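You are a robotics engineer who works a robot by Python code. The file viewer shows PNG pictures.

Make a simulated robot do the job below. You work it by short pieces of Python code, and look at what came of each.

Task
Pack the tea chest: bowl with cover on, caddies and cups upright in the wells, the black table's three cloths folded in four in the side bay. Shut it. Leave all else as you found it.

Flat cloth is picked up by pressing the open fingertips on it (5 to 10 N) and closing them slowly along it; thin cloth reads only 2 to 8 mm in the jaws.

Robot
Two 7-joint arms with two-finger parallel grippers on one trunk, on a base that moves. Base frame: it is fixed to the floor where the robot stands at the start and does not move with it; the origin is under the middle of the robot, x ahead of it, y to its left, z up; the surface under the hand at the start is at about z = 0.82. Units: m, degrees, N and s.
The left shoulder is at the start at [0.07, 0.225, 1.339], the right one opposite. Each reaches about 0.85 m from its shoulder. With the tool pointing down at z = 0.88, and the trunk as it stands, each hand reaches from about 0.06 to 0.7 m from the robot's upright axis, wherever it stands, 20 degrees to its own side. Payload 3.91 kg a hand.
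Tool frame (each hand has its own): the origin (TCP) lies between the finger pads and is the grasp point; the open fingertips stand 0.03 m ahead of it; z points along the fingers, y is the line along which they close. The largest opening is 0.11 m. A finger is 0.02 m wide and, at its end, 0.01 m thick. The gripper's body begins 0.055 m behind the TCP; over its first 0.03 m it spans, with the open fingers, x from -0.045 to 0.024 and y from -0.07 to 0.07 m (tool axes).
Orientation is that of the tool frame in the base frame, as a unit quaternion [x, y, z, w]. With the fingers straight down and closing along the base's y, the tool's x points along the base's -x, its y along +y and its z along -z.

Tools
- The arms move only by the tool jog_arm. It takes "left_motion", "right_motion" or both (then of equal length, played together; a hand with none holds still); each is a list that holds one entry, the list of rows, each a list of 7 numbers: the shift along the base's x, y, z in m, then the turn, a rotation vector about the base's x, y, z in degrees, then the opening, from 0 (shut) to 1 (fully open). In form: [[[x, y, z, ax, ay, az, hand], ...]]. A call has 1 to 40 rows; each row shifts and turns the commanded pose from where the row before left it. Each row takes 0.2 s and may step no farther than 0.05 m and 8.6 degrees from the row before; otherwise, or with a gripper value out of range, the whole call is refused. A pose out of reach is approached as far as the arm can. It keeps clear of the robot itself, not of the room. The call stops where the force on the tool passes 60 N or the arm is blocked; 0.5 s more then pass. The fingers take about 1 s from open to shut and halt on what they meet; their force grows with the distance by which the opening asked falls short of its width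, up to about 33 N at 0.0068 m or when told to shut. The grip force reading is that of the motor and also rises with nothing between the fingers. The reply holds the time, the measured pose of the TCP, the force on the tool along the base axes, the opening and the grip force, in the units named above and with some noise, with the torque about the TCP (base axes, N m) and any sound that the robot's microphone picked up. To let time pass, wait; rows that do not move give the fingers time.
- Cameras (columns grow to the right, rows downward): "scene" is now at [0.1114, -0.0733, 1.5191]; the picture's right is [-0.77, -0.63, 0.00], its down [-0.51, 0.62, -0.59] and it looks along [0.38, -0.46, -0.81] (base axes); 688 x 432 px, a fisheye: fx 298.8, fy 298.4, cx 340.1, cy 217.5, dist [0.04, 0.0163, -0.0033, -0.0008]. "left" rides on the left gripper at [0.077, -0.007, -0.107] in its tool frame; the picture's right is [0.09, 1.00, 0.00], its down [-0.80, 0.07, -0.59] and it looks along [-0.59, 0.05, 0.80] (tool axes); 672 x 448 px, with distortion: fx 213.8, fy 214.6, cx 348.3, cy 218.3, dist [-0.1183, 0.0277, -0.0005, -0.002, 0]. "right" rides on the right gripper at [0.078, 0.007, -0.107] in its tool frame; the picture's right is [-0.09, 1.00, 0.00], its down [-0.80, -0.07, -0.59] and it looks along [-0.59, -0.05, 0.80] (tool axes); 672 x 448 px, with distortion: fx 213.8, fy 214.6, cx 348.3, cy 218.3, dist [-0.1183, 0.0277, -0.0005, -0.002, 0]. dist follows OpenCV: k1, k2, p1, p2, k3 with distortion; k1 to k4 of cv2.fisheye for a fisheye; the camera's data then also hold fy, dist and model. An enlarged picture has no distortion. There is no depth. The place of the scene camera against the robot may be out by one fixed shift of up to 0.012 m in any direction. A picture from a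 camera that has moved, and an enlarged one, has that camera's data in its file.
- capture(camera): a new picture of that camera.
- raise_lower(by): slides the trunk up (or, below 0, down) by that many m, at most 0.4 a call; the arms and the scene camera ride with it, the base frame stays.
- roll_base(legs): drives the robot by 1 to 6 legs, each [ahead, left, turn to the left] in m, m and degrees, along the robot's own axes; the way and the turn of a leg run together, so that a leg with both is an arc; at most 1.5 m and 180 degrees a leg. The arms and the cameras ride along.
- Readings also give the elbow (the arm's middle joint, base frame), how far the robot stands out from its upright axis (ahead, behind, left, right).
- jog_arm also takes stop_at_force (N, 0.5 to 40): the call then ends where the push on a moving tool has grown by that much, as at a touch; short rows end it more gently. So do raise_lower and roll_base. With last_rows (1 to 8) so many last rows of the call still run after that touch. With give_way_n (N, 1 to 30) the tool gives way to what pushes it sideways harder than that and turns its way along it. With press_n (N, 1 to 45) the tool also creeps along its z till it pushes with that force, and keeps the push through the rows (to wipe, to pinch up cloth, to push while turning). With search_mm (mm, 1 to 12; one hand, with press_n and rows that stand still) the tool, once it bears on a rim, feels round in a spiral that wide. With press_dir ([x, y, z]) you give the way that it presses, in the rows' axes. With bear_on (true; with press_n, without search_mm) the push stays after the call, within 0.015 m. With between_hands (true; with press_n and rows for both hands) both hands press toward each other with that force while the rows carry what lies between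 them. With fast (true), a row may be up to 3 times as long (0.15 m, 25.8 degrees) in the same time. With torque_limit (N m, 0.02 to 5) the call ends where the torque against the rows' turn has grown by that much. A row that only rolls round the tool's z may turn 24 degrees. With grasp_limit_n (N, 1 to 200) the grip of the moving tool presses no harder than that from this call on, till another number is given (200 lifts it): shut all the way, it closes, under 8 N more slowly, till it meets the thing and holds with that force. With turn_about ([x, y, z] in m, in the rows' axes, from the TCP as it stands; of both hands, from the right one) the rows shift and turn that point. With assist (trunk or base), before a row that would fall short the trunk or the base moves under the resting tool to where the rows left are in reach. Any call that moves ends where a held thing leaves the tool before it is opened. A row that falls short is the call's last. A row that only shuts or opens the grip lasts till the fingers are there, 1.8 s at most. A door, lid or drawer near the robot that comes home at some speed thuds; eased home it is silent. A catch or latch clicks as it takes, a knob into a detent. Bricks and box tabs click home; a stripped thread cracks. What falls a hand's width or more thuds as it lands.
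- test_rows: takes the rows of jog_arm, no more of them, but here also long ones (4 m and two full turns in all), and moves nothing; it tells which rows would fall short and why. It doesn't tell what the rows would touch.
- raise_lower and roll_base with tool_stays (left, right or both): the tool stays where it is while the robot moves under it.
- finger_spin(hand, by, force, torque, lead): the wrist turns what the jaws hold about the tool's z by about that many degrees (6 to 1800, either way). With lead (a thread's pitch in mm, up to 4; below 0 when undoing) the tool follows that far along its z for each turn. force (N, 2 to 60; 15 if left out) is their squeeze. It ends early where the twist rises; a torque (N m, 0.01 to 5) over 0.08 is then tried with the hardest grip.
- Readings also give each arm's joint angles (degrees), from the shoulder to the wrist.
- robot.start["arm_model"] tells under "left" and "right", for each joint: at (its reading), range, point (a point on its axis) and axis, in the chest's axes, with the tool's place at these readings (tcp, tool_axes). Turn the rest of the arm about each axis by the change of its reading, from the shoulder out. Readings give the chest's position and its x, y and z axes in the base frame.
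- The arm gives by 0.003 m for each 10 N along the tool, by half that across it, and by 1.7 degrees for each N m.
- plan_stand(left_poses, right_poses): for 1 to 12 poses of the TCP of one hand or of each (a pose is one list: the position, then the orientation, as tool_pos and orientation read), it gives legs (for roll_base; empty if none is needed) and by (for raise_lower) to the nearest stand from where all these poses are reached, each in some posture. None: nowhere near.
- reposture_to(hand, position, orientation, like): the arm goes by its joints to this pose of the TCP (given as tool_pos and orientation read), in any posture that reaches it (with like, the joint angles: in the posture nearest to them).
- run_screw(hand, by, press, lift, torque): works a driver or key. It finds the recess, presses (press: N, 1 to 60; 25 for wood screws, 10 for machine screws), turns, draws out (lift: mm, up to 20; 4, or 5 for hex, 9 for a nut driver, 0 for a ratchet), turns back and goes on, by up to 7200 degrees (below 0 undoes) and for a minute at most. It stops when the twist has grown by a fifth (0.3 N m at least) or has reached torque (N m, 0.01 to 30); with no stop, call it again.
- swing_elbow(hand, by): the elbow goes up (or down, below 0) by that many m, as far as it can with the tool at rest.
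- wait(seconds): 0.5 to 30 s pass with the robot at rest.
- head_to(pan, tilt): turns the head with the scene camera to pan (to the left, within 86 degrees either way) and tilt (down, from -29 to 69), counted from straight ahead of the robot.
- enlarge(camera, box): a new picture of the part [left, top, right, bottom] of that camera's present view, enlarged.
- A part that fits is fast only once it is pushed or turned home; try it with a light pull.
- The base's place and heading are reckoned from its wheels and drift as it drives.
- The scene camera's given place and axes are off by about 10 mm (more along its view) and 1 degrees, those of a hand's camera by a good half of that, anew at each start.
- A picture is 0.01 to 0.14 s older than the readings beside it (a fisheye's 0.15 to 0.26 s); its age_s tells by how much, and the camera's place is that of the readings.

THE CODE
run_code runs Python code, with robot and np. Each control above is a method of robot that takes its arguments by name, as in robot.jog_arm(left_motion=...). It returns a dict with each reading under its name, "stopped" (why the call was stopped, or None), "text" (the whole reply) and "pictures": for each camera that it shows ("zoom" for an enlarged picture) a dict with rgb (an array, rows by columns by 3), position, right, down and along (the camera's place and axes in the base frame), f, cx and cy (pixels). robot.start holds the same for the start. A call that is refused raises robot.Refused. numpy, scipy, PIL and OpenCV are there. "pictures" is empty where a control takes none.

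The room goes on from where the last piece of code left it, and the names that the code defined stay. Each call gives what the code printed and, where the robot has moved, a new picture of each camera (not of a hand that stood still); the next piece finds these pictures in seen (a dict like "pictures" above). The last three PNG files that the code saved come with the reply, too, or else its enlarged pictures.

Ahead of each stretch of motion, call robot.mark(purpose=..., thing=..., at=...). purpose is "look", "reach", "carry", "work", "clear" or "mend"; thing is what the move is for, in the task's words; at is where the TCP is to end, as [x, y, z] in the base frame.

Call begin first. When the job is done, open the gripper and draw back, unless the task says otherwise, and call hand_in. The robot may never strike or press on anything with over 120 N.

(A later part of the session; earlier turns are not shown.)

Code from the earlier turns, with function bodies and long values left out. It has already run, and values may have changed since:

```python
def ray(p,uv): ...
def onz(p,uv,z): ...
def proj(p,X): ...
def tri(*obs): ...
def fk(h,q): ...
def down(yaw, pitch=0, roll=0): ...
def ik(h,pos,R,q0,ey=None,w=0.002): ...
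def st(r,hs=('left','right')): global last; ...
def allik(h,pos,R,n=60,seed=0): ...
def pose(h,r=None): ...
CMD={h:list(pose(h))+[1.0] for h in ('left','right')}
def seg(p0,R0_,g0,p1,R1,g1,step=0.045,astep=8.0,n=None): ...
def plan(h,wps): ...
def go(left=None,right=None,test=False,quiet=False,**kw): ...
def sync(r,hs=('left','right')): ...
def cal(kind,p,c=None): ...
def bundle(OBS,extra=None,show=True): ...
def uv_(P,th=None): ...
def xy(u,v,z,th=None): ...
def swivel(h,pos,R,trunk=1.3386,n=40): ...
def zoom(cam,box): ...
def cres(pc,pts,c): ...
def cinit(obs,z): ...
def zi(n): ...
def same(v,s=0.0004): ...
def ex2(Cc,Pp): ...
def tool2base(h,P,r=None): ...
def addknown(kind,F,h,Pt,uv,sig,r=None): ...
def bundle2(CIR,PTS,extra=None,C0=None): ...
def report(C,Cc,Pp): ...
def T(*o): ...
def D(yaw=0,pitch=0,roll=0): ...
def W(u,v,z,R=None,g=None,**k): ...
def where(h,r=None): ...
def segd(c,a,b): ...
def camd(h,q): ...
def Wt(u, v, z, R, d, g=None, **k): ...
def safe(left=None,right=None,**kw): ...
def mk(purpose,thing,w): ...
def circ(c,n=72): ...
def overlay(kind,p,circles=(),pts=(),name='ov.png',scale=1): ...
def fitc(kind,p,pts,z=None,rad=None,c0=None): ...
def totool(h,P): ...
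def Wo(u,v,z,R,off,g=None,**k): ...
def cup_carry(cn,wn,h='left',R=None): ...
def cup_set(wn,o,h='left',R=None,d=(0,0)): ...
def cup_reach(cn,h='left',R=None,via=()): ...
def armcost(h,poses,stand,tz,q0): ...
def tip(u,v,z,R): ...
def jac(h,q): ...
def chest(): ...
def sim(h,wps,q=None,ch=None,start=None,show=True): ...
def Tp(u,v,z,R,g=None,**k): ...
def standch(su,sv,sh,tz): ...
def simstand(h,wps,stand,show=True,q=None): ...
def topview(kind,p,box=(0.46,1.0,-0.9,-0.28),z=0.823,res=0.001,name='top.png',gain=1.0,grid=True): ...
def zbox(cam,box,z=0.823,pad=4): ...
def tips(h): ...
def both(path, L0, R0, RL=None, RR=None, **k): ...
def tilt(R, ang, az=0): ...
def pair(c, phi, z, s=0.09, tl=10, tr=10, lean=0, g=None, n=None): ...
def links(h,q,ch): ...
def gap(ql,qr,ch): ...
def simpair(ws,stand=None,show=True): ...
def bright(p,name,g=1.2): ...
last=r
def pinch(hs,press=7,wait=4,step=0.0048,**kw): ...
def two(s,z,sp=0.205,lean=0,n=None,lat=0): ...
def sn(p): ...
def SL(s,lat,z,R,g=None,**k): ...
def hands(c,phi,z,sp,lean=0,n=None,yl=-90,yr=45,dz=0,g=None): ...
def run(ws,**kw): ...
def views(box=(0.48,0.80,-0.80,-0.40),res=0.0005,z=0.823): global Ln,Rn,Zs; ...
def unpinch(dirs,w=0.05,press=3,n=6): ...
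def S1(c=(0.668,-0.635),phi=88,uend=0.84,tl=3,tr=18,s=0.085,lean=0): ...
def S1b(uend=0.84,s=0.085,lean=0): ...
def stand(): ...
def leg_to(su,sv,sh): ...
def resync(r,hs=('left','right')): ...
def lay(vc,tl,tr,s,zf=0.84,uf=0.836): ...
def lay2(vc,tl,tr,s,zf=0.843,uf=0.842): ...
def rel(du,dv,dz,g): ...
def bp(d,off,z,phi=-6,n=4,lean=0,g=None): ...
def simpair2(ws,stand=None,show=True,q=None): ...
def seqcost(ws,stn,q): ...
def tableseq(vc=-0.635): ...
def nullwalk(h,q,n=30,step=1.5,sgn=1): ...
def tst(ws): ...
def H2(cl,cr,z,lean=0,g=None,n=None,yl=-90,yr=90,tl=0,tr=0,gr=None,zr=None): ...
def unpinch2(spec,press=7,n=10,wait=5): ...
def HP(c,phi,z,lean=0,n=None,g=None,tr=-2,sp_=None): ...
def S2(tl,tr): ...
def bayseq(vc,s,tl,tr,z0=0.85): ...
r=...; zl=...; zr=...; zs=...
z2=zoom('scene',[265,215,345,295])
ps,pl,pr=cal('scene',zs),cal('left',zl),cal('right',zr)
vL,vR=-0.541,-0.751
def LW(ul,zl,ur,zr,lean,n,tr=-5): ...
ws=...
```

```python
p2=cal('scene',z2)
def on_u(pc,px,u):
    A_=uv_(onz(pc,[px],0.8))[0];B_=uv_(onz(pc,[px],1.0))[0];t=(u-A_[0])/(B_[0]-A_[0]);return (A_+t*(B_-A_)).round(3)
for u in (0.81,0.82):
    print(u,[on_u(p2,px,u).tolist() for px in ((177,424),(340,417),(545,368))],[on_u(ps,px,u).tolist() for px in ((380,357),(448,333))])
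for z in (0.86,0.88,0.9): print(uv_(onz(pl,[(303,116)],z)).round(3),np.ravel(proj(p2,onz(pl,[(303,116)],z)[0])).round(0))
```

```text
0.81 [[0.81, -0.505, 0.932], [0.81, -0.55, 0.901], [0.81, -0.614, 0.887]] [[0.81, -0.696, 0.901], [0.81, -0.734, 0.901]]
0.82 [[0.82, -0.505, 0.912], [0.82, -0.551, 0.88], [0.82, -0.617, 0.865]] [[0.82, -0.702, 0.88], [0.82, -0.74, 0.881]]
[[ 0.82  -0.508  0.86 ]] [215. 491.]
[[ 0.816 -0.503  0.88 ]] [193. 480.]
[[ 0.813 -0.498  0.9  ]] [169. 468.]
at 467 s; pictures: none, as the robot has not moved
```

```python
zs=zoom('scene',[270,205,390,295]);zl=zoom('left',[290,90,410,210]);zr=zoom('right',[290,100,410,220])
bright(zs,'a.png',1.1);bright(zl,'b.png',1.1);bright(zr,'c.png',1.1)
```

```text
at 467 s; pictures: a.png, b.png, c.png
```

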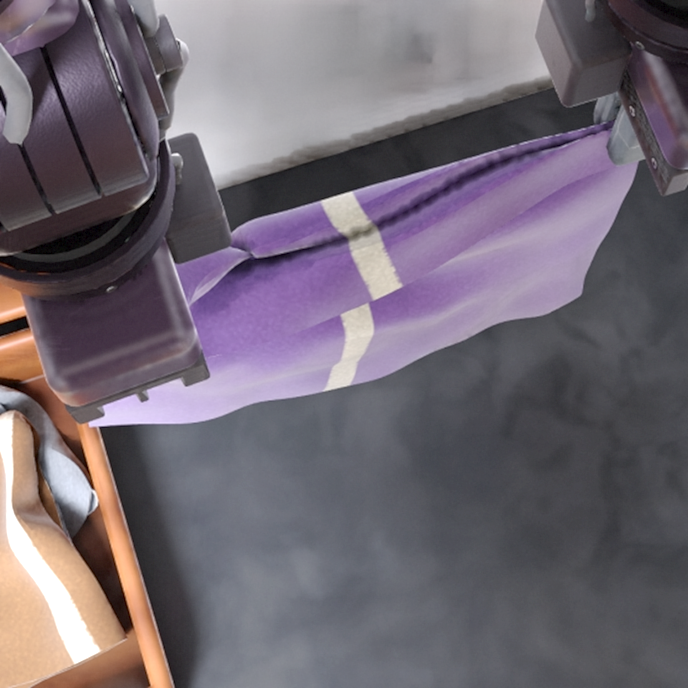

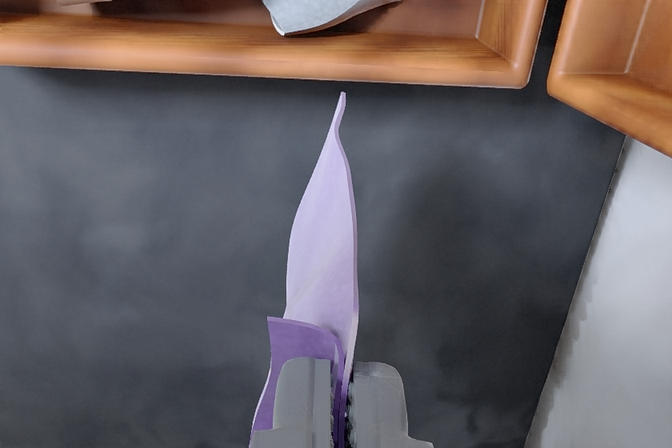

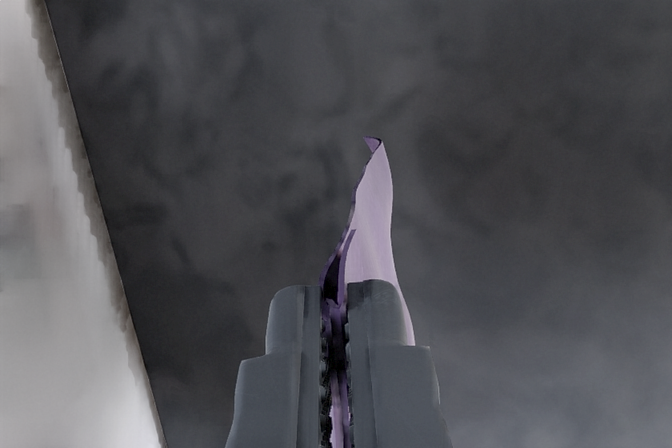

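```python
ps,pl,pr=cal('scene',zs),cal('left',zl),cal('right',zr)
print('BL',T((ps,(89,426)),(pl,(342,93))));print('BR',T((ps,(582,293)),(pr,(380,140))))
```

```text
BL (array([ 0.833 , -0.5038,  0.8855]), [0.0003, 0.0003])
BR (array([ 0.8235, -0.746 ,  0.8689]), [0.0002, 0.0002])
at 467 s; pictures: none, as the robot has not moved
```

```python
ws=[LW(0.845,0.95,0.845,0.984,11,3),LW(0.79,0.926,0.785,0.958,9,3),LW(0.742,0.893,0.727,0.916,6,4),LW(0.703,0.858,0.679,0.868,3,4),LW(0.68,0.829,0.647,0.829,0,4)]
simpair2(ws)
mk('work','purple cloth',ws[-1][1])
if tst(ws):
    r=run(ws);print(tips('left'),tips('right'))
    zl=zoom('left',[300,145,400,235]);zr=zoom('right',[300,145,400,235]);zs=zbox('scene',(0.56,0.83,-0.8,-0.5))
    bright(zl,'a.png',1.1);bright(zr,'b.png',1.2);topview('scene',zs,(0.55,0.85,-0.82,-0.48),0.823,0.0005,'c.png',1.2)
```

```text
l [75, 31, -102, 91, -66, -23, 79] cam 0.114 err 0.000 | r [21, -3, -18, 82, -14, -93, -77] cam 0.108 err 0.000 wall 0.029 elb [0.45, -0.73, 1.14] | gap 0.089
 l [71, 30, -103, 96, -65, -27, 84] cam 0.114 err 0.000 | r [11, 0, -17, 92, -15, -94, -77] cam 0.109 err 0.000 wall 0.029 elb [0.4, -0.73, 1.12] | gap 0.089
 l [67, 28, -105, 97, -63, -29, 86] cam 0.114 err 0.000 | r [2, 4, -18, 97, -15, -91, -76] cam 0.109 err 0.000 wall 0.029 elb [0.35, -0.73, 1.11] | gap 0.088
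 l [62, 26, -107, 95, -59, -30, 85] cam 0.114 err 0.000 | r [-4, 7, -18, 96, -15, -87, -75] cam 0.110 err 0.000 wall 0.029 elb [0.31, -0.74, 1.11] | gap 0.088
 l [59, 24, -108, 91, -55, -29, 83] cam 0.114 err 0.000 | r [-7, 9, -20, 93, -14, -83, -74] cam 0.111 err 0.000 wall 0.029 elb [0.29, -0.74, 1.11] | gap 0.089
18 every row is in reach
t=470.9 stopped=None
 left pos [ 0.4067 -0.7659  0.8573] F [-0.4  0.5  1.7] w 0.0032 gf 7.9 elbow [ 0.572 -0.546  1.255] q [  58.   25. -108.   92.  -54.  -29.   82.]
 right pos [ 0.2931 -0.9447  0.8563] F [ 0.1 -0.2  6.6] w 0.0043 gf 12.0 elbow [-0.031 -0.803  1.111] q [ -6.  10. -21.  93. -16. -83. -71.] | ["left joints allow a turn about the tool's z of: [280.0, -260.0]", "right joints allow a turn about the tool's z of: [170.0, -230.0]"]
[ 0.6793 -0.5408  0.8274] [ 0.6467 -0.7512  0.8264]
at 471 s; pictures: scene, right, left, a.png, b.png, c.png
```

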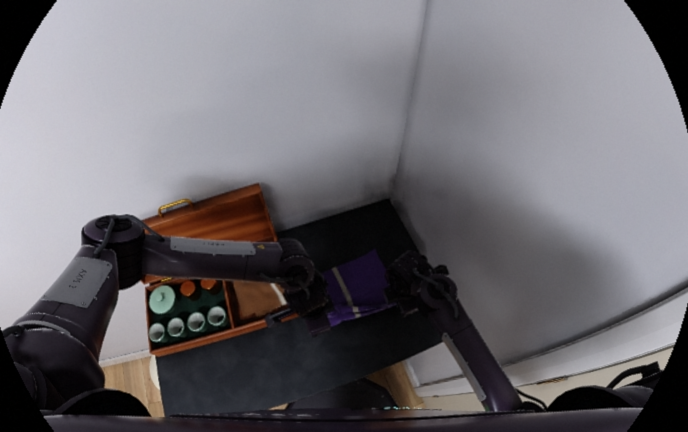

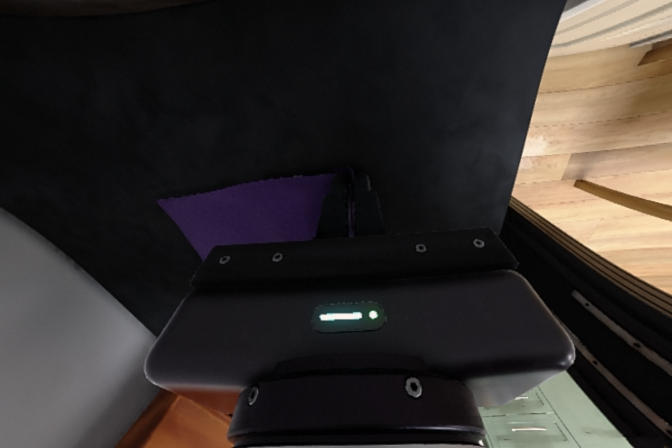

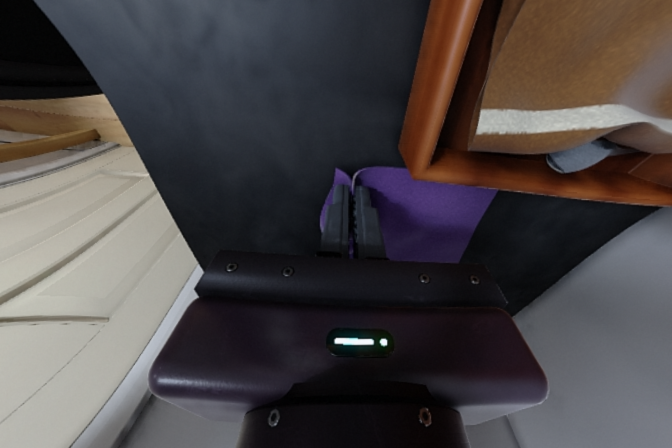

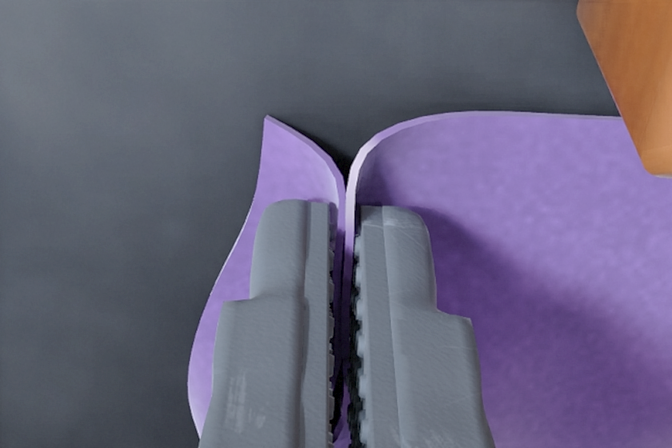

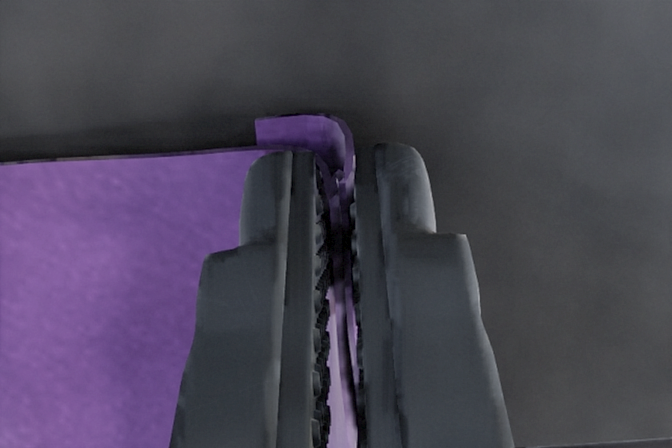

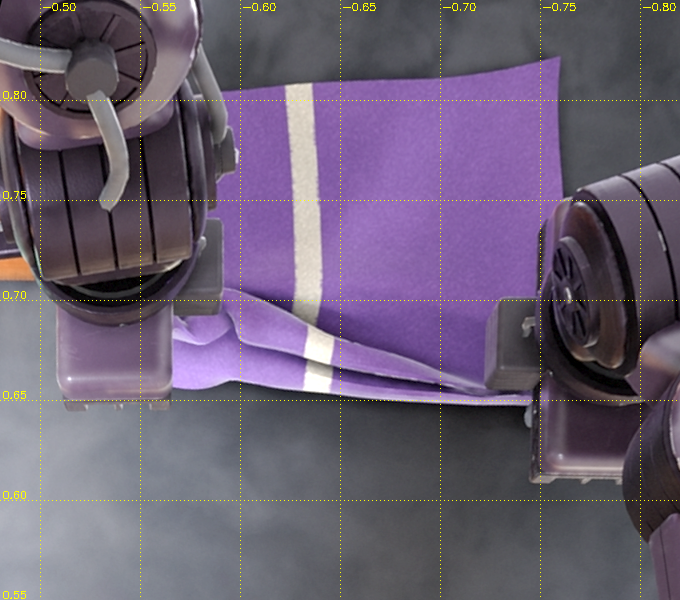

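```python
ws=[LW(0.668,0.846,0.63,0.855,0,3),LW(0.662,0.843,0.624,0.843,0,1),LW(0.682,0.83,0.65,0.829,0,4)]
mk('mend','purple cloth',ws[-1][1])
r=run(ws);print(tips('left'),tips('right'))
zl=zoom('left',[300,145,400,235]);zr=zoom('right',[300,145,400,235]);zs=zbox('scene',(0.56,0.83,-0.8,-0.5))
bright(zl,'a.png',1.1);bright(zr,'b.png',1.2);topview('scene',zs,(0.55,0.85,-0.82,-0.48),0.823,0.0005,'c.png',1.2)
```

```text
t=472.9 stopped=None
 left pos [ 0.4084 -0.7668  0.8584] F [-2.   0.   1.5] w 0.0030 gf 8.1 elbow [ 0.572 -0.545  1.254] q [  58.   25. -107.   92.  -54.  -29.   82.]
 right pos [ 0.2965 -0.9457  0.856 ] F [0.7 0.4 3.8] w 0.0040 gf 12.1 elbow [-0.028 -0.805  1.11 ] q [ -5.  10. -21.  92. -16. -83. -71.] | ["left joints allow a turn about the tool's z of: [280.0, -260.0]", "right joints allow a turn about the tool's z of: [170.0, -230.0]"]
[ 0.6812 -0.5409  0.8285] [ 0.6501 -0.7508  0.8261]
at 473 s; pictures: scene, right, a.png, b.png, c.png
```

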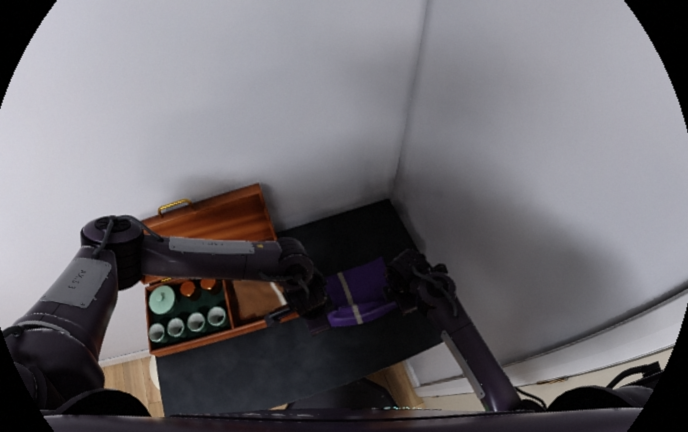

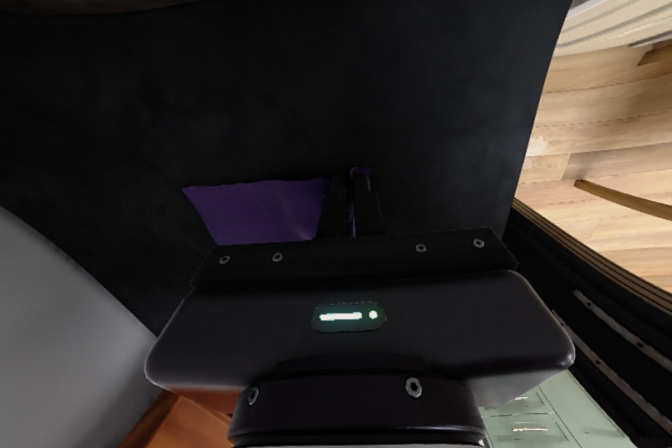

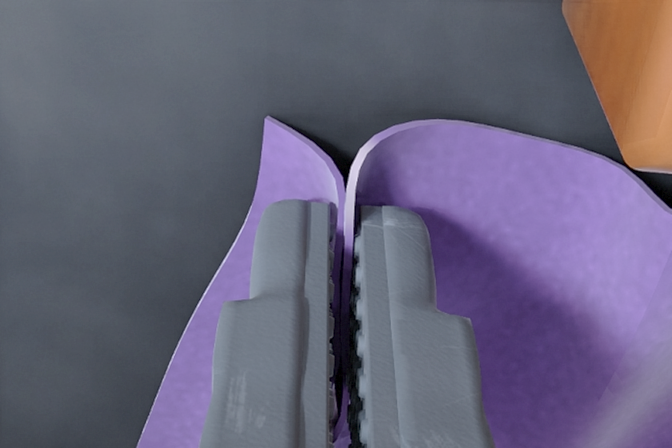

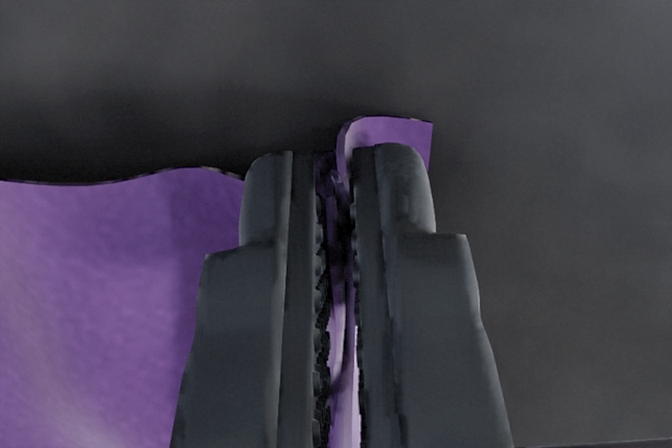

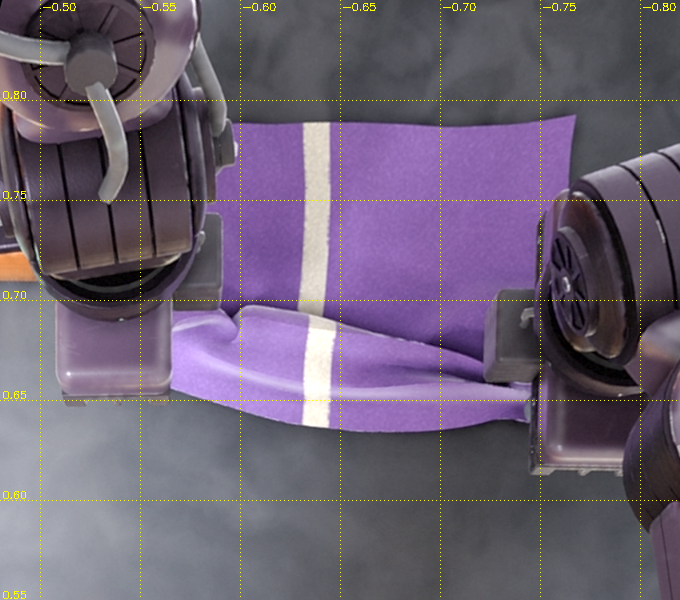

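```python
def unpinch3(spec,press=7,n=12,wait=6):
    a={}
    for h,(az,w,drag) in spec.items():
        w0=last[h+'_width'];g0=CMD[h][2];d=xy(np.cos(np.radians(az)),np.sin(np.radians(az)),0)*((w-w0)/2+drag)
        ws=np.linspace(w0,w,n+1)[1:]
        a[h+'_motion']=[[[0,0,0,0,0,0,g0]]*wait+[[d[0]/n,d[1]/n,0,0,0,0,float(x/0.11)] for x in ws]+[[0,0,0,0,0,0,w/0.11]]]
    r=robot.jog_arm(**a,press_n=press,press_dir=[0,0,-1]);st(r,tuple(spec));sync(r,tuple(spec))
    for h in spec: CMD[h][2]=spec[h][1]/0.11;print(h,tips(h))
    return r
mk('work','purple cloth',xy(0.59,-0.751,0.852))
r=unpinch3({'left':(180,0.108,0.02),'right':(180,0.079,0.022)})
views((0.5,0.85,-0.82,-0.47))
```

```text
t=477.0 stopped=None
 left pos [ 0.3421 -0.7389  0.8521] F [0.8 0.3 6.1] w 0.1080 gf 0.0 elbow [ 0.555 -0.545  1.23 ] q [  53.   23. -108.   97.  -54.  -38.   87.]
 right pos [ 0.243  -0.9221  0.8528] F [ 4.2 -0.4  6.1] w 0.0785 gf 0.1 elbow [-0.078  -0.7829  1.12  ] q [-15.  14. -19. 100. -17. -81. -70.] | ["left joints allow a turn about the tool's z of: [290.0, -260.0]", "right joints allow a turn about the tool's z of: [180.0, -230.0]"]
left [ 0.6094 -0.542   0.8222]
right [ 0.5916 -0.7503  0.8229]
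at 477 s; pictures: scene, right, left, a.png, b.png, c.png
```

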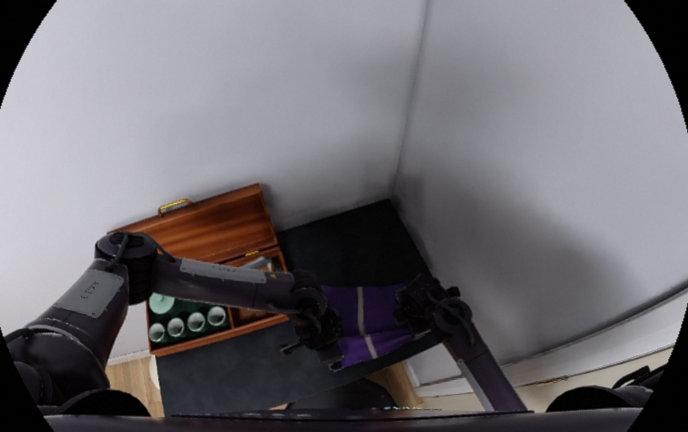

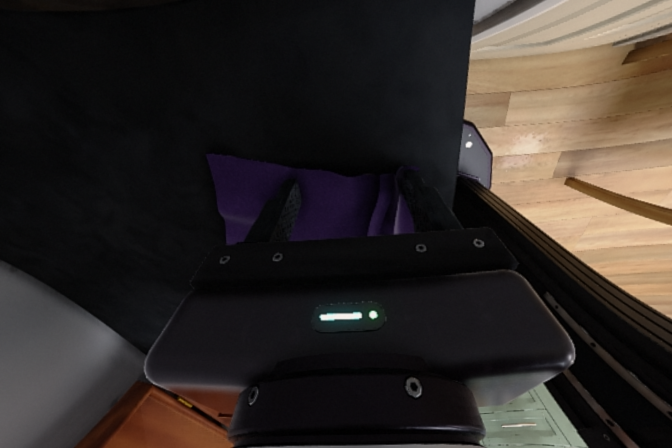

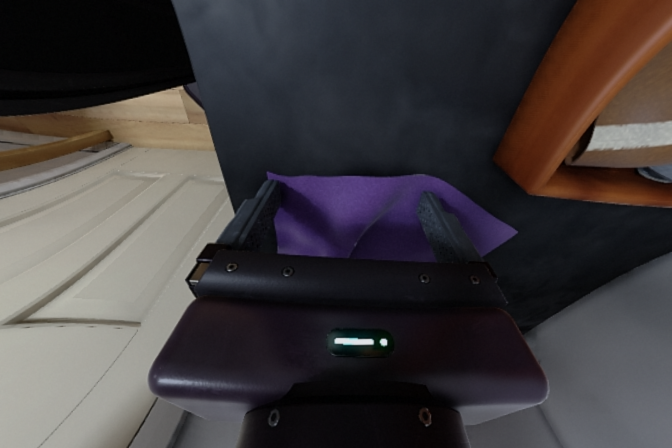

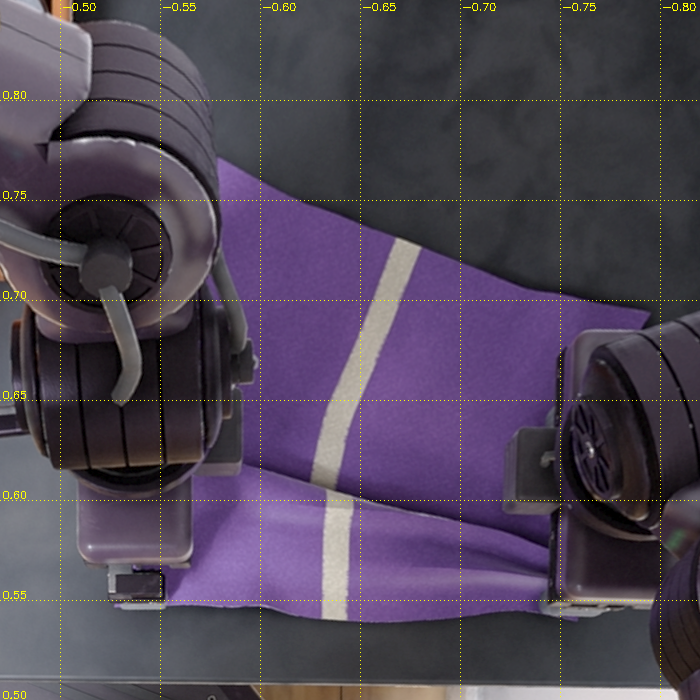

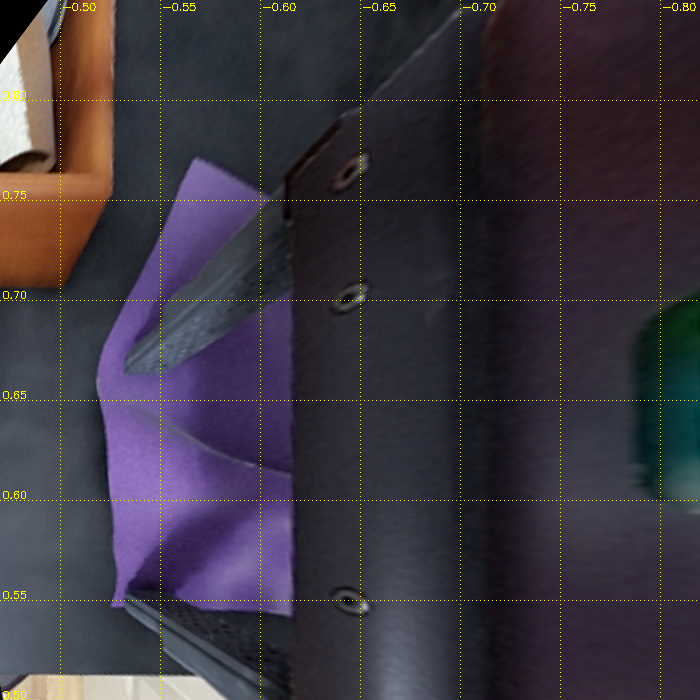

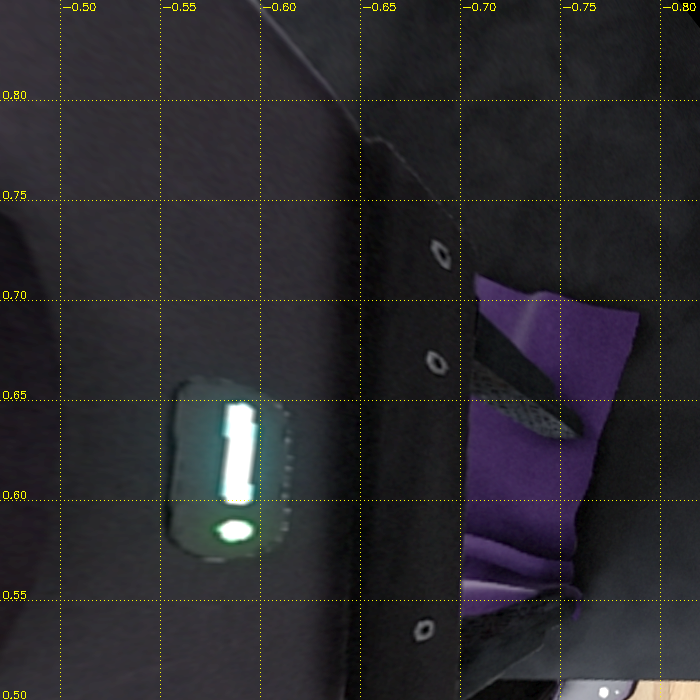

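```python
zr=zoom('right',[345,150,435,230]);bright(zr,'a.png',1.4)
zs=zbox('scene',(0.52,0.65,-0.78,-0.58));bright(zs,'b.png',1.2)
topview('right',zr,(0.52,0.62,-0.79,-0.69),0.823,0.00015,'c.png',1.4)
```

```text
at 477 s; pictures: a.png, b.png, c.png
```

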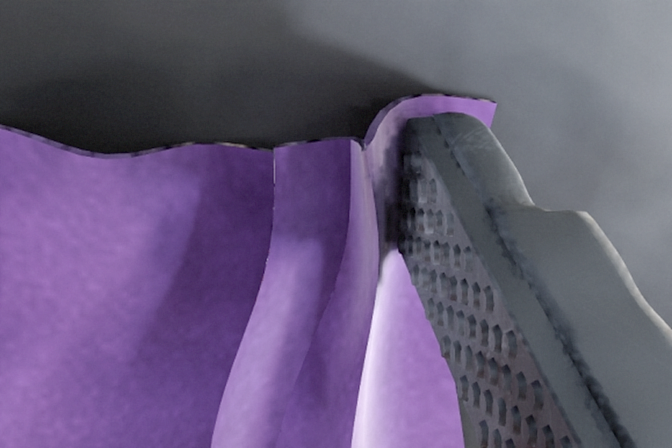

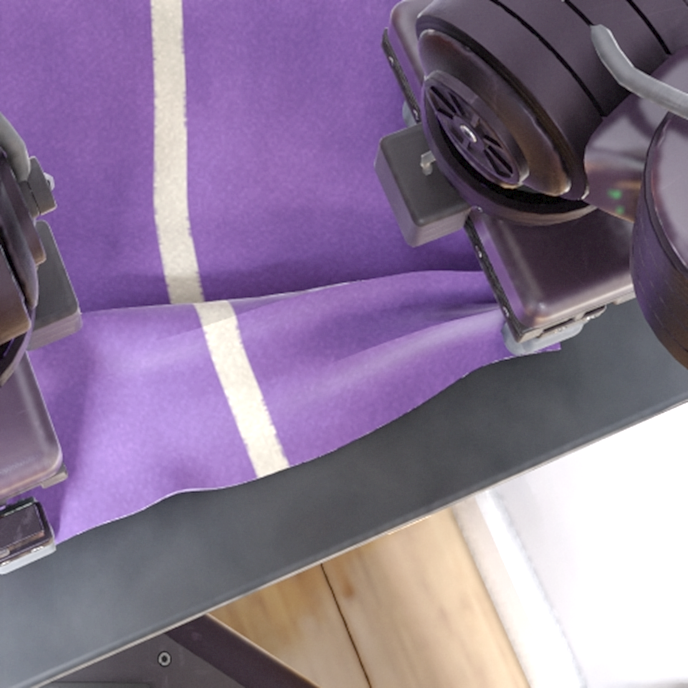

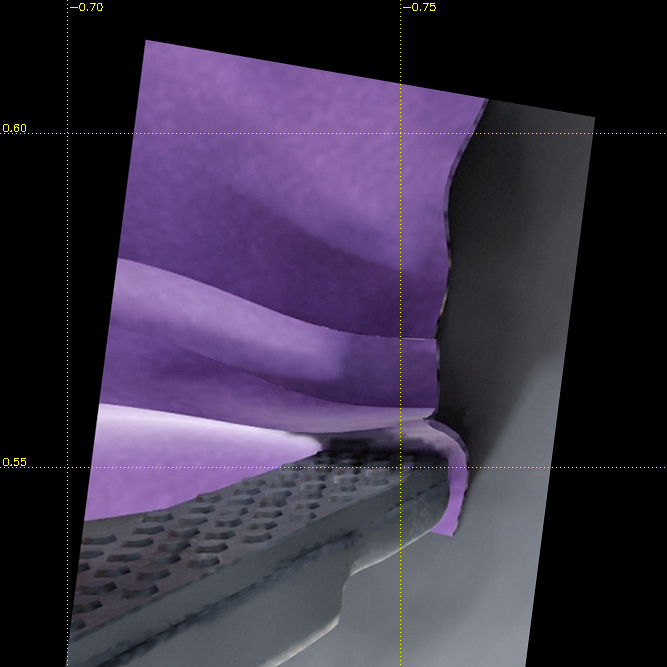

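```python
RRv=tilt(D(86),-3,86)
wr=[Tp(0.5916,-0.750,0.856,tilt(D(88),-5,88),0.079/0.11,n=2),Tp(0.572,-0.745,0.858,RRv,0.045/0.11,n=3)]
mk('mend','purple cloth',wr[-1])
r=safe(right=wr);print(tips('right'))
zr=zoom('right',[290,125,430,235]);bright(zr,'a.png',1.4)
zs=zbox('scene',(0.52,0.65,-0.78,-0.58));bright(zs,'b.png',1.2)
topview('right',zr,(0.52,0.64,-0.80,-0.68),0.823,0.0002,'c.png',1.4)
```

```text
t=478.9 stopped=None
 right pos [ 0.2256 -0.91    0.8856] F [ 2.  -1.6  1.4] w 0.0452 gf 0.0 elbow [-0.094 -0.753  1.127] q [-22.  12. -14. 110. -19. -85. -71.] | ["right joints allow a turn about the tool's z of: [340.0, -160.0]"]
[ 0.5709 -0.7454  0.8557]
at 479 s; pictures: scene, right, a.png, b.png, c.png
```

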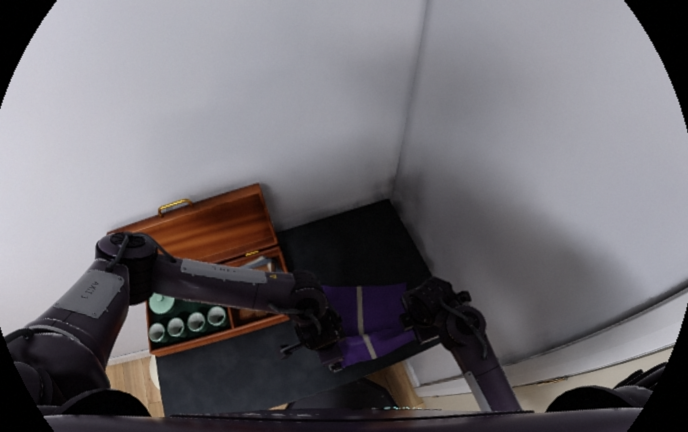

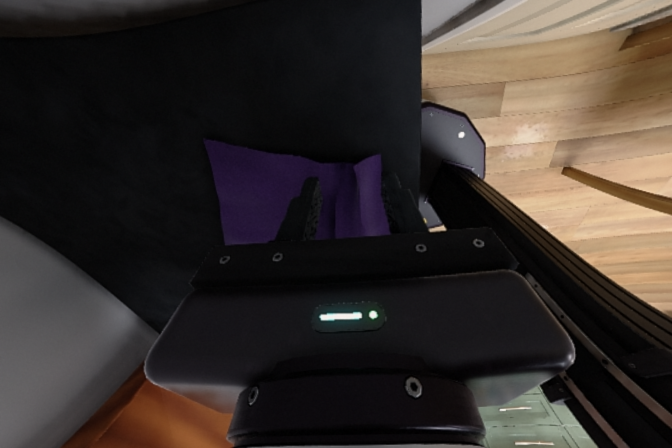

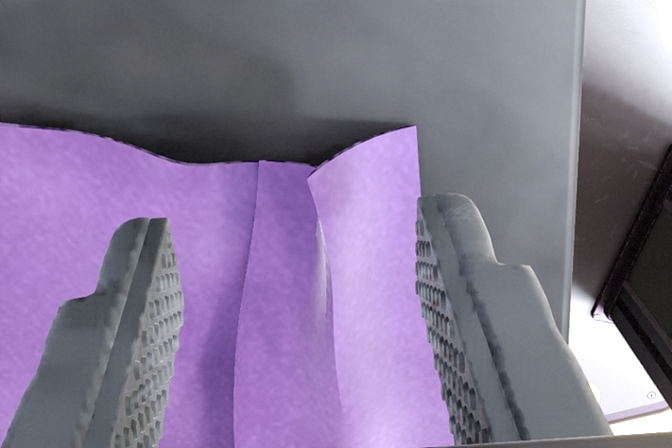

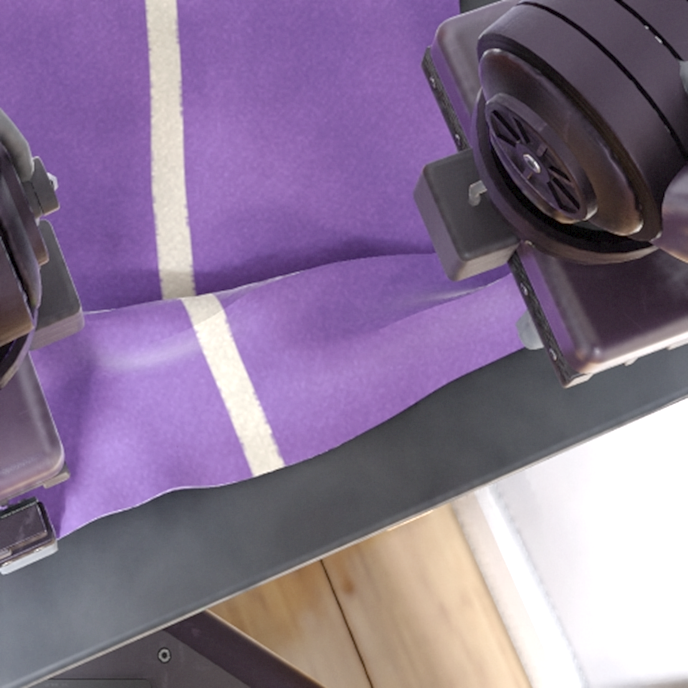

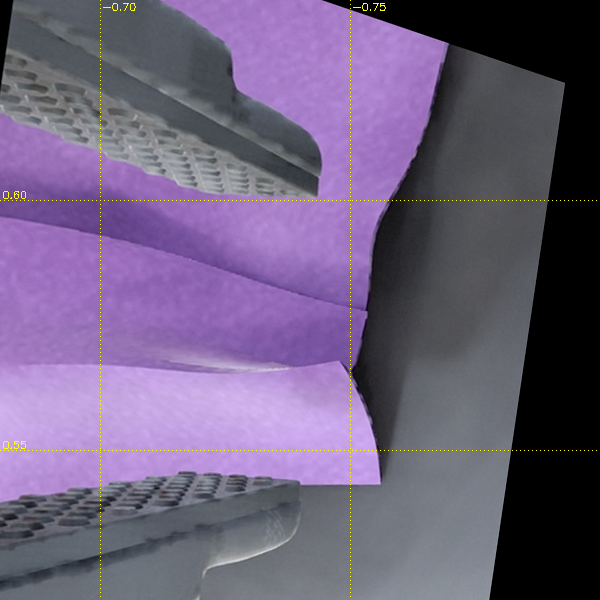

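```python
RRv=tilt(D(83),-2,83);g=0.043/0.11
w=Tp(0.5712,-0.7465,0.826,RRv,g,n=3)
r=safe(right=[w]);print(tips('right'))
z0=zoom('right',[290,135,430,235]);bright(z0,'a.png',1.4)
r=unpinch3({'right':(-7,0.109,0.0)},press=9,n=10,wait=6)
z1=zoom('right',[230,125,470,245]);bright(z1,'b.png',1.4)
zs=zbox('scene',(0.52,0.8,-0.8,-0.55));topview('scene',zs,(0.5,0.85,-0.82,-0.48),0.823,0.0005,'c.png',1.2)
```

```text
t=480.1 stopped=None
 right pos [ 0.2244 -0.9117  0.8532] F [-0.4 -1.3  3. ] w 0.0423 gf 0.3 elbow [-0.09  -0.759  1.125] q [-21.  12. -15. 104. -18. -80. -69.] | ["right joints allow a turn about the tool's z of: [160.0, -230.0]"]
[ 0.5705 -0.747   0.8232]
t=483.7 stopped=None
 right pos [ 0.2528 -0.9282  0.852 ] F [-0.4  2.9  9. ] w 0.1090 gf 0.0 elbow [-0.06  -0.771  1.115] q [-14.  10. -15.  98. -18. -82. -70.] | ["right joints allow a turn about the tool's z of: [160.0, -230.0]"]
right [ 0.6029 -0.7507  0.822 ]
at 484 s; pictures: scene, right, a.png, b.png, c.png
```

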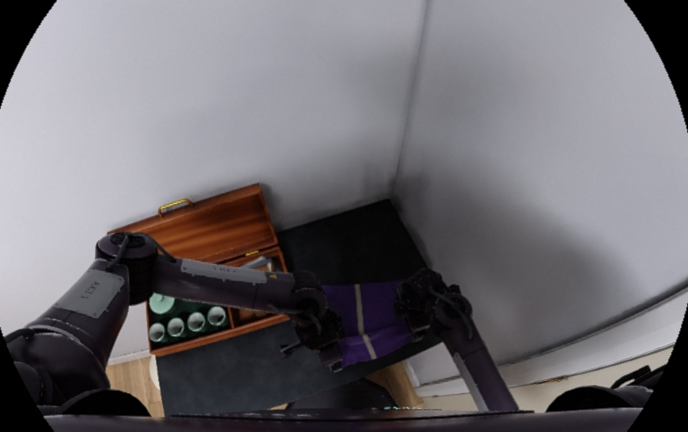

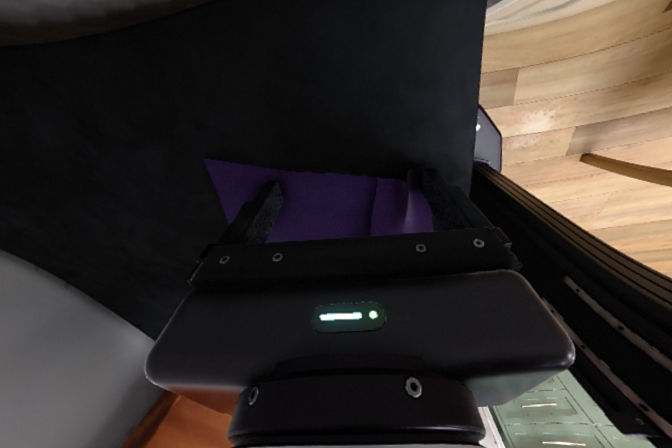

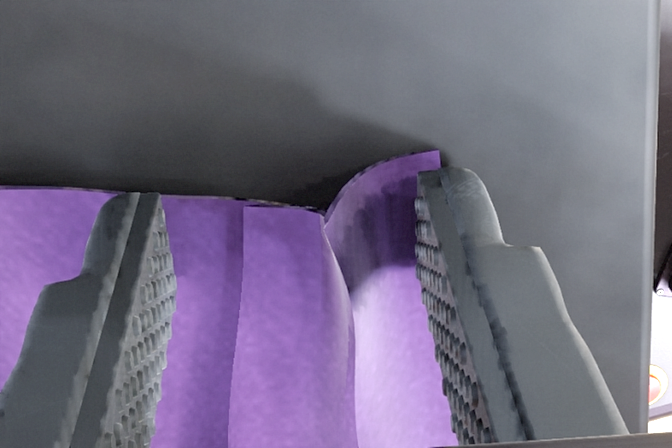

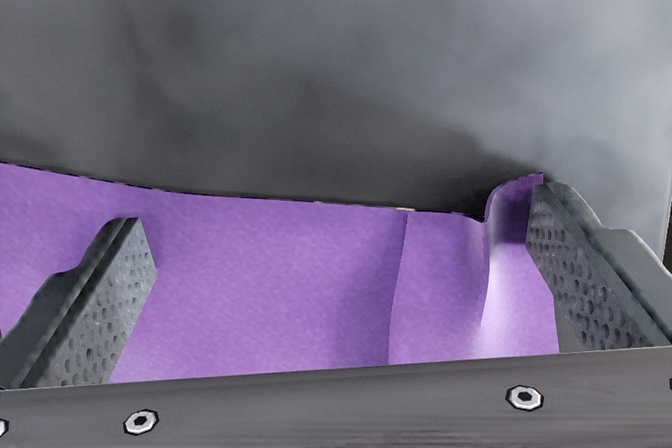

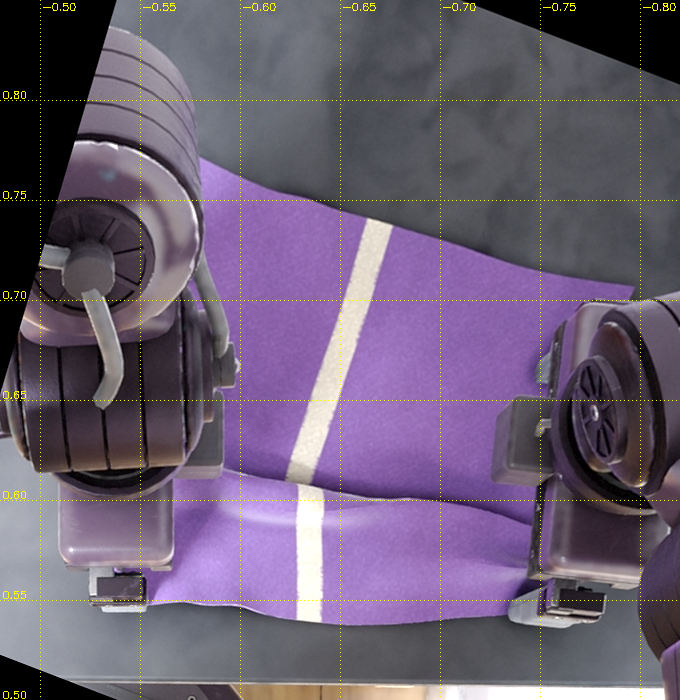

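```python
for h in ('right','left'):
    w=last[h+'_width']
    print(h,[uv_(tool2base(h,[0,sg*(w/2+0.003),0.03]))[0].round(4).tolist() for sg in (-1,1)],'F',last[h+'_force'],'T(uv)',uv_(np.array(last[h+'_ft_torque']))[0].round(2))
z2=zoom('right',[365,155,435,215]);bright(z2,'a.png',1.5)
```

```text
right [[0.6601, -0.7574, 0.8217], [0.5458, -0.744, 0.8223]] F [-0.4, 2.9, 9.0] T(uv) [-0.42  0.34  0.04]
left [[0.5522, -0.542, 0.8222], [0.6662, -0.5421, 0.8222]] F [1.0, 0.4, 6.1] T(uv) [-0.2  -0.09 -0.02]
at 484 s; pictures: a.png
```

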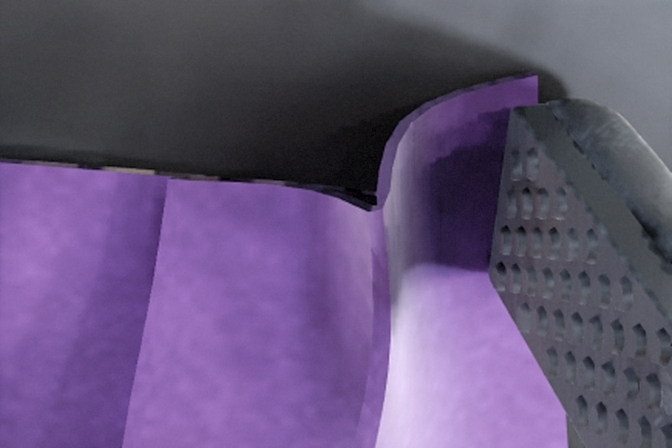

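```python
RRv=tilt(tilt(D(83),-2,83),-0.8,-7);g=0.048/0.11
wr=[Tp(0.603,-0.7507,0.85,tilt(D(83),-2,83),0.109/0.11,n=2),Tp(0.574,-0.738,0.852,RRv,g,n=3),Tp(0.574,-0.738,0.829,RRv,g,n=2),dict(n=2)]
mk('mend','purple cloth',wr[-2])
r=safe(right=wr);T0=uv_(np.array(r['right_ft_torque']))[0];F0_=np.array(r['right_force'])
def tiprep(h):
    w=last[h+'_width'];print(h,[uv_(tool2base(h,[0,sg*(w/2+0.003),0.03]))[0].round(4).tolist() for sg in (-1,1)],'dF',np.array(last[h+'_force'])-F0_,'dT',(uv_(np.array(last[h+'_ft_torque']))[0]-T0).round(2))
tiprep('right')
r=robot.jog_arm(right_motion=[[[0,0,0,0,0,0,g]]*6],press_n=13,press_dir=[0,0,-1],bear_on=True);st(r,('right',));sync(r,('right',));tiprep('right')
z0=zoom('right',[290,135,430,235]);bright(z0,'a.png',1.4)
```

```text
t=485.6 stopped=None
 right pos [ 0.2319 -0.9061  0.8564] F [0.6 0.  2.1] w 0.0478 gf 0.1 elbow [-0.084 -0.757  1.123] q [-20.  11. -15. 103. -19. -81. -68.] | ["right joints allow a turn about the tool's z of: [180.0, -200.0]"]
right [[0.6016, -0.7418, 0.8262], [0.5482, -0.7352, 0.8266]] dF [0. 0. 0.] dT [0. 0. 0.]
t=487.0 stopped=None
 right pos [ 0.2321 -0.906   0.8515] F [-1.7 -0.4 14. ] w 0.0475 gf 0.1 elbow [-0.083 -0.759  1.123] q [-19.  11. -15. 102. -19. -80. -68.] | ["right joints allow a turn about the tool's z of: [160.0, -230.0]"]
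right [[0.6017, -0.7416, 0.8214], [0.5487, -0.735, 0.8216]] dF [-2.3 -0.4 11.9] dT [ 0.27  0.06 -0.01]
at 487 s; pictures: scene, right, a.png
```

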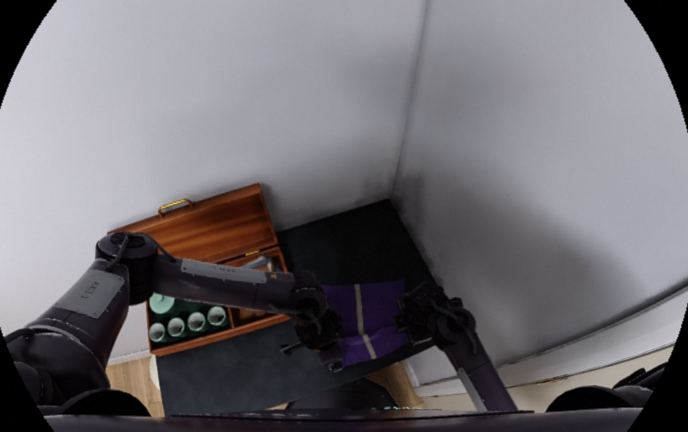

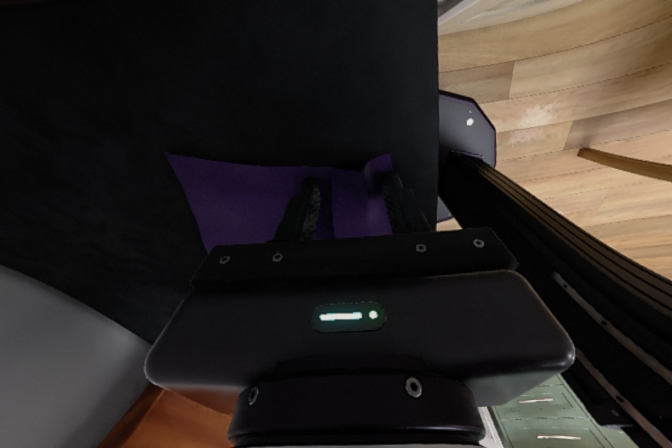

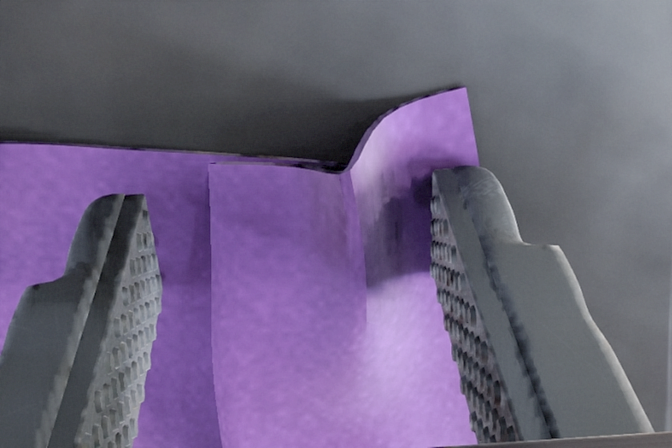

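```python
r=unpinch3({'right':(-7,0.109,0.0)},press=13,n=10,wait=1);tiprep('right')
z1=zoom('right',[200,125,470,245]);bright(z1,'b.png',1.4)
zs=zbox('scene',(0.52,0.8,-0.8,-0.55));topview('scene',zs,(0.5,0.85,-0.82,-0.48),0.823,0.0005,'c.png',1.2)
```

```text
t=489.6 stopped=None
 right pos [ 0.2581 -0.922   0.8514] F [-3.5  0.5 15.7] w 0.1090 gf 0.2 elbow [-0.056 -0.768  1.115] q [-14.   9. -15.  98. -20. -81. -68.] | ["right joints allow a turn about the tool's z of: [160.0, -230.0]"]
right [ 0.6055 -0.7423  0.8214]
right [[0.6626, -0.7493, 0.8213], [0.5484, -0.7354, 0.8215]] dF [-4.1  0.5 13.6] dT [ 0.19 -0.04 -0.14]
at 490 s; pictures: scene, right, b.png, c.png
```

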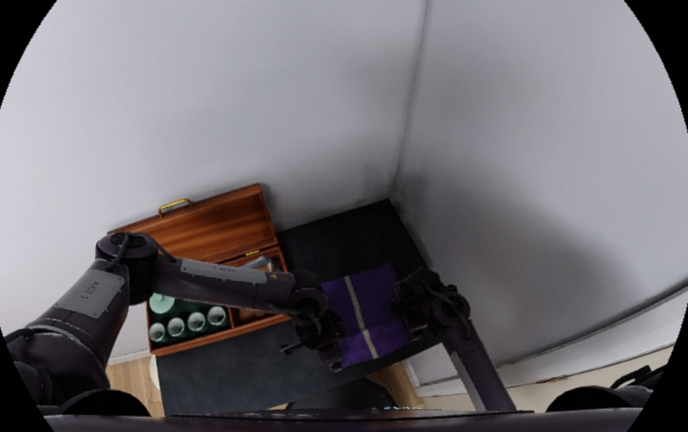

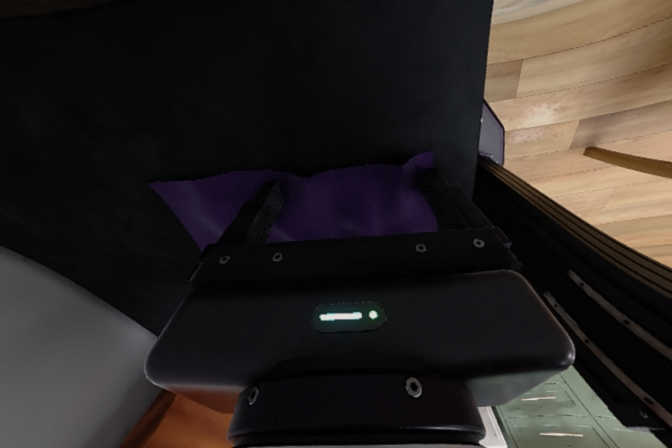

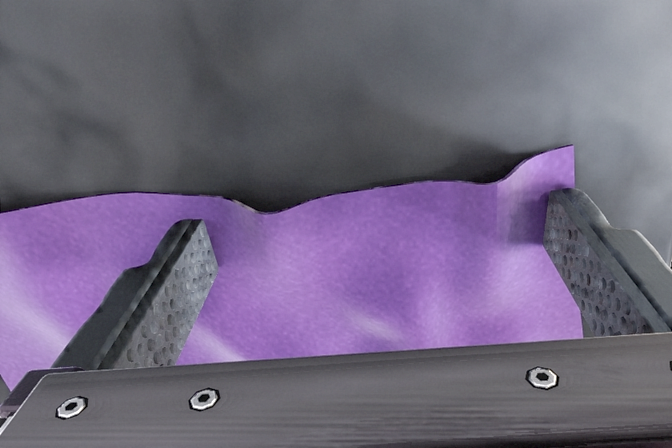

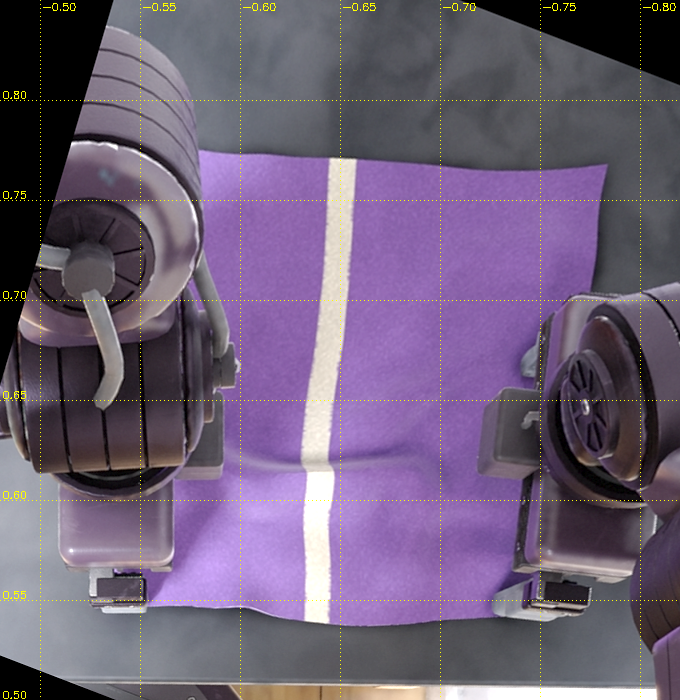

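```python
G=0.046/0.11
ws=[H2((0.6094,-0.542),(0.6055,-0.7423),0.843,0,0.106/0.11,2,-90,83,2,-2),H2((0.655,-0.546),(0.643,-0.747),0.872,0,G,4,-93,86,0,-3)]
mk('reach','purple cloth',ws[-1][1])
if tst(ws):
    r=run(ws);print(tips('left'),tips('right'))
    views((0.51,0.82,-0.81,-0.49))
```

```text
6 every row is in reach
t=491.6 stopped=None
 left pos [ 0.3821 -0.7617  0.9001] F [-1.8  0.7 -0.7] w 0.0460 gf 0.1 elbow [ 0.568 -0.559  1.256] q [  59.   23. -102.   97.  -68.  -32.   90.]
 right pos [ 0.291  -0.9405  0.8971] F [-0.2  0.  -1. ] w 0.0455 gf 0.0 elbow [-0.028 -0.778  1.109] q [ -9.   6. -15. 100. -22. -90. -70.] | ["left joints allow a turn about the tool's z of: [290.0, -90.0]", "right joints allow a turn about the tool's z of: [330.0, -150.0]"]
[ 0.655  -0.5448  0.8701] [ 0.643  -0.7471  0.8672]
at 492 s; pictures: scene, right, left, a.png, b.png, c.png
```

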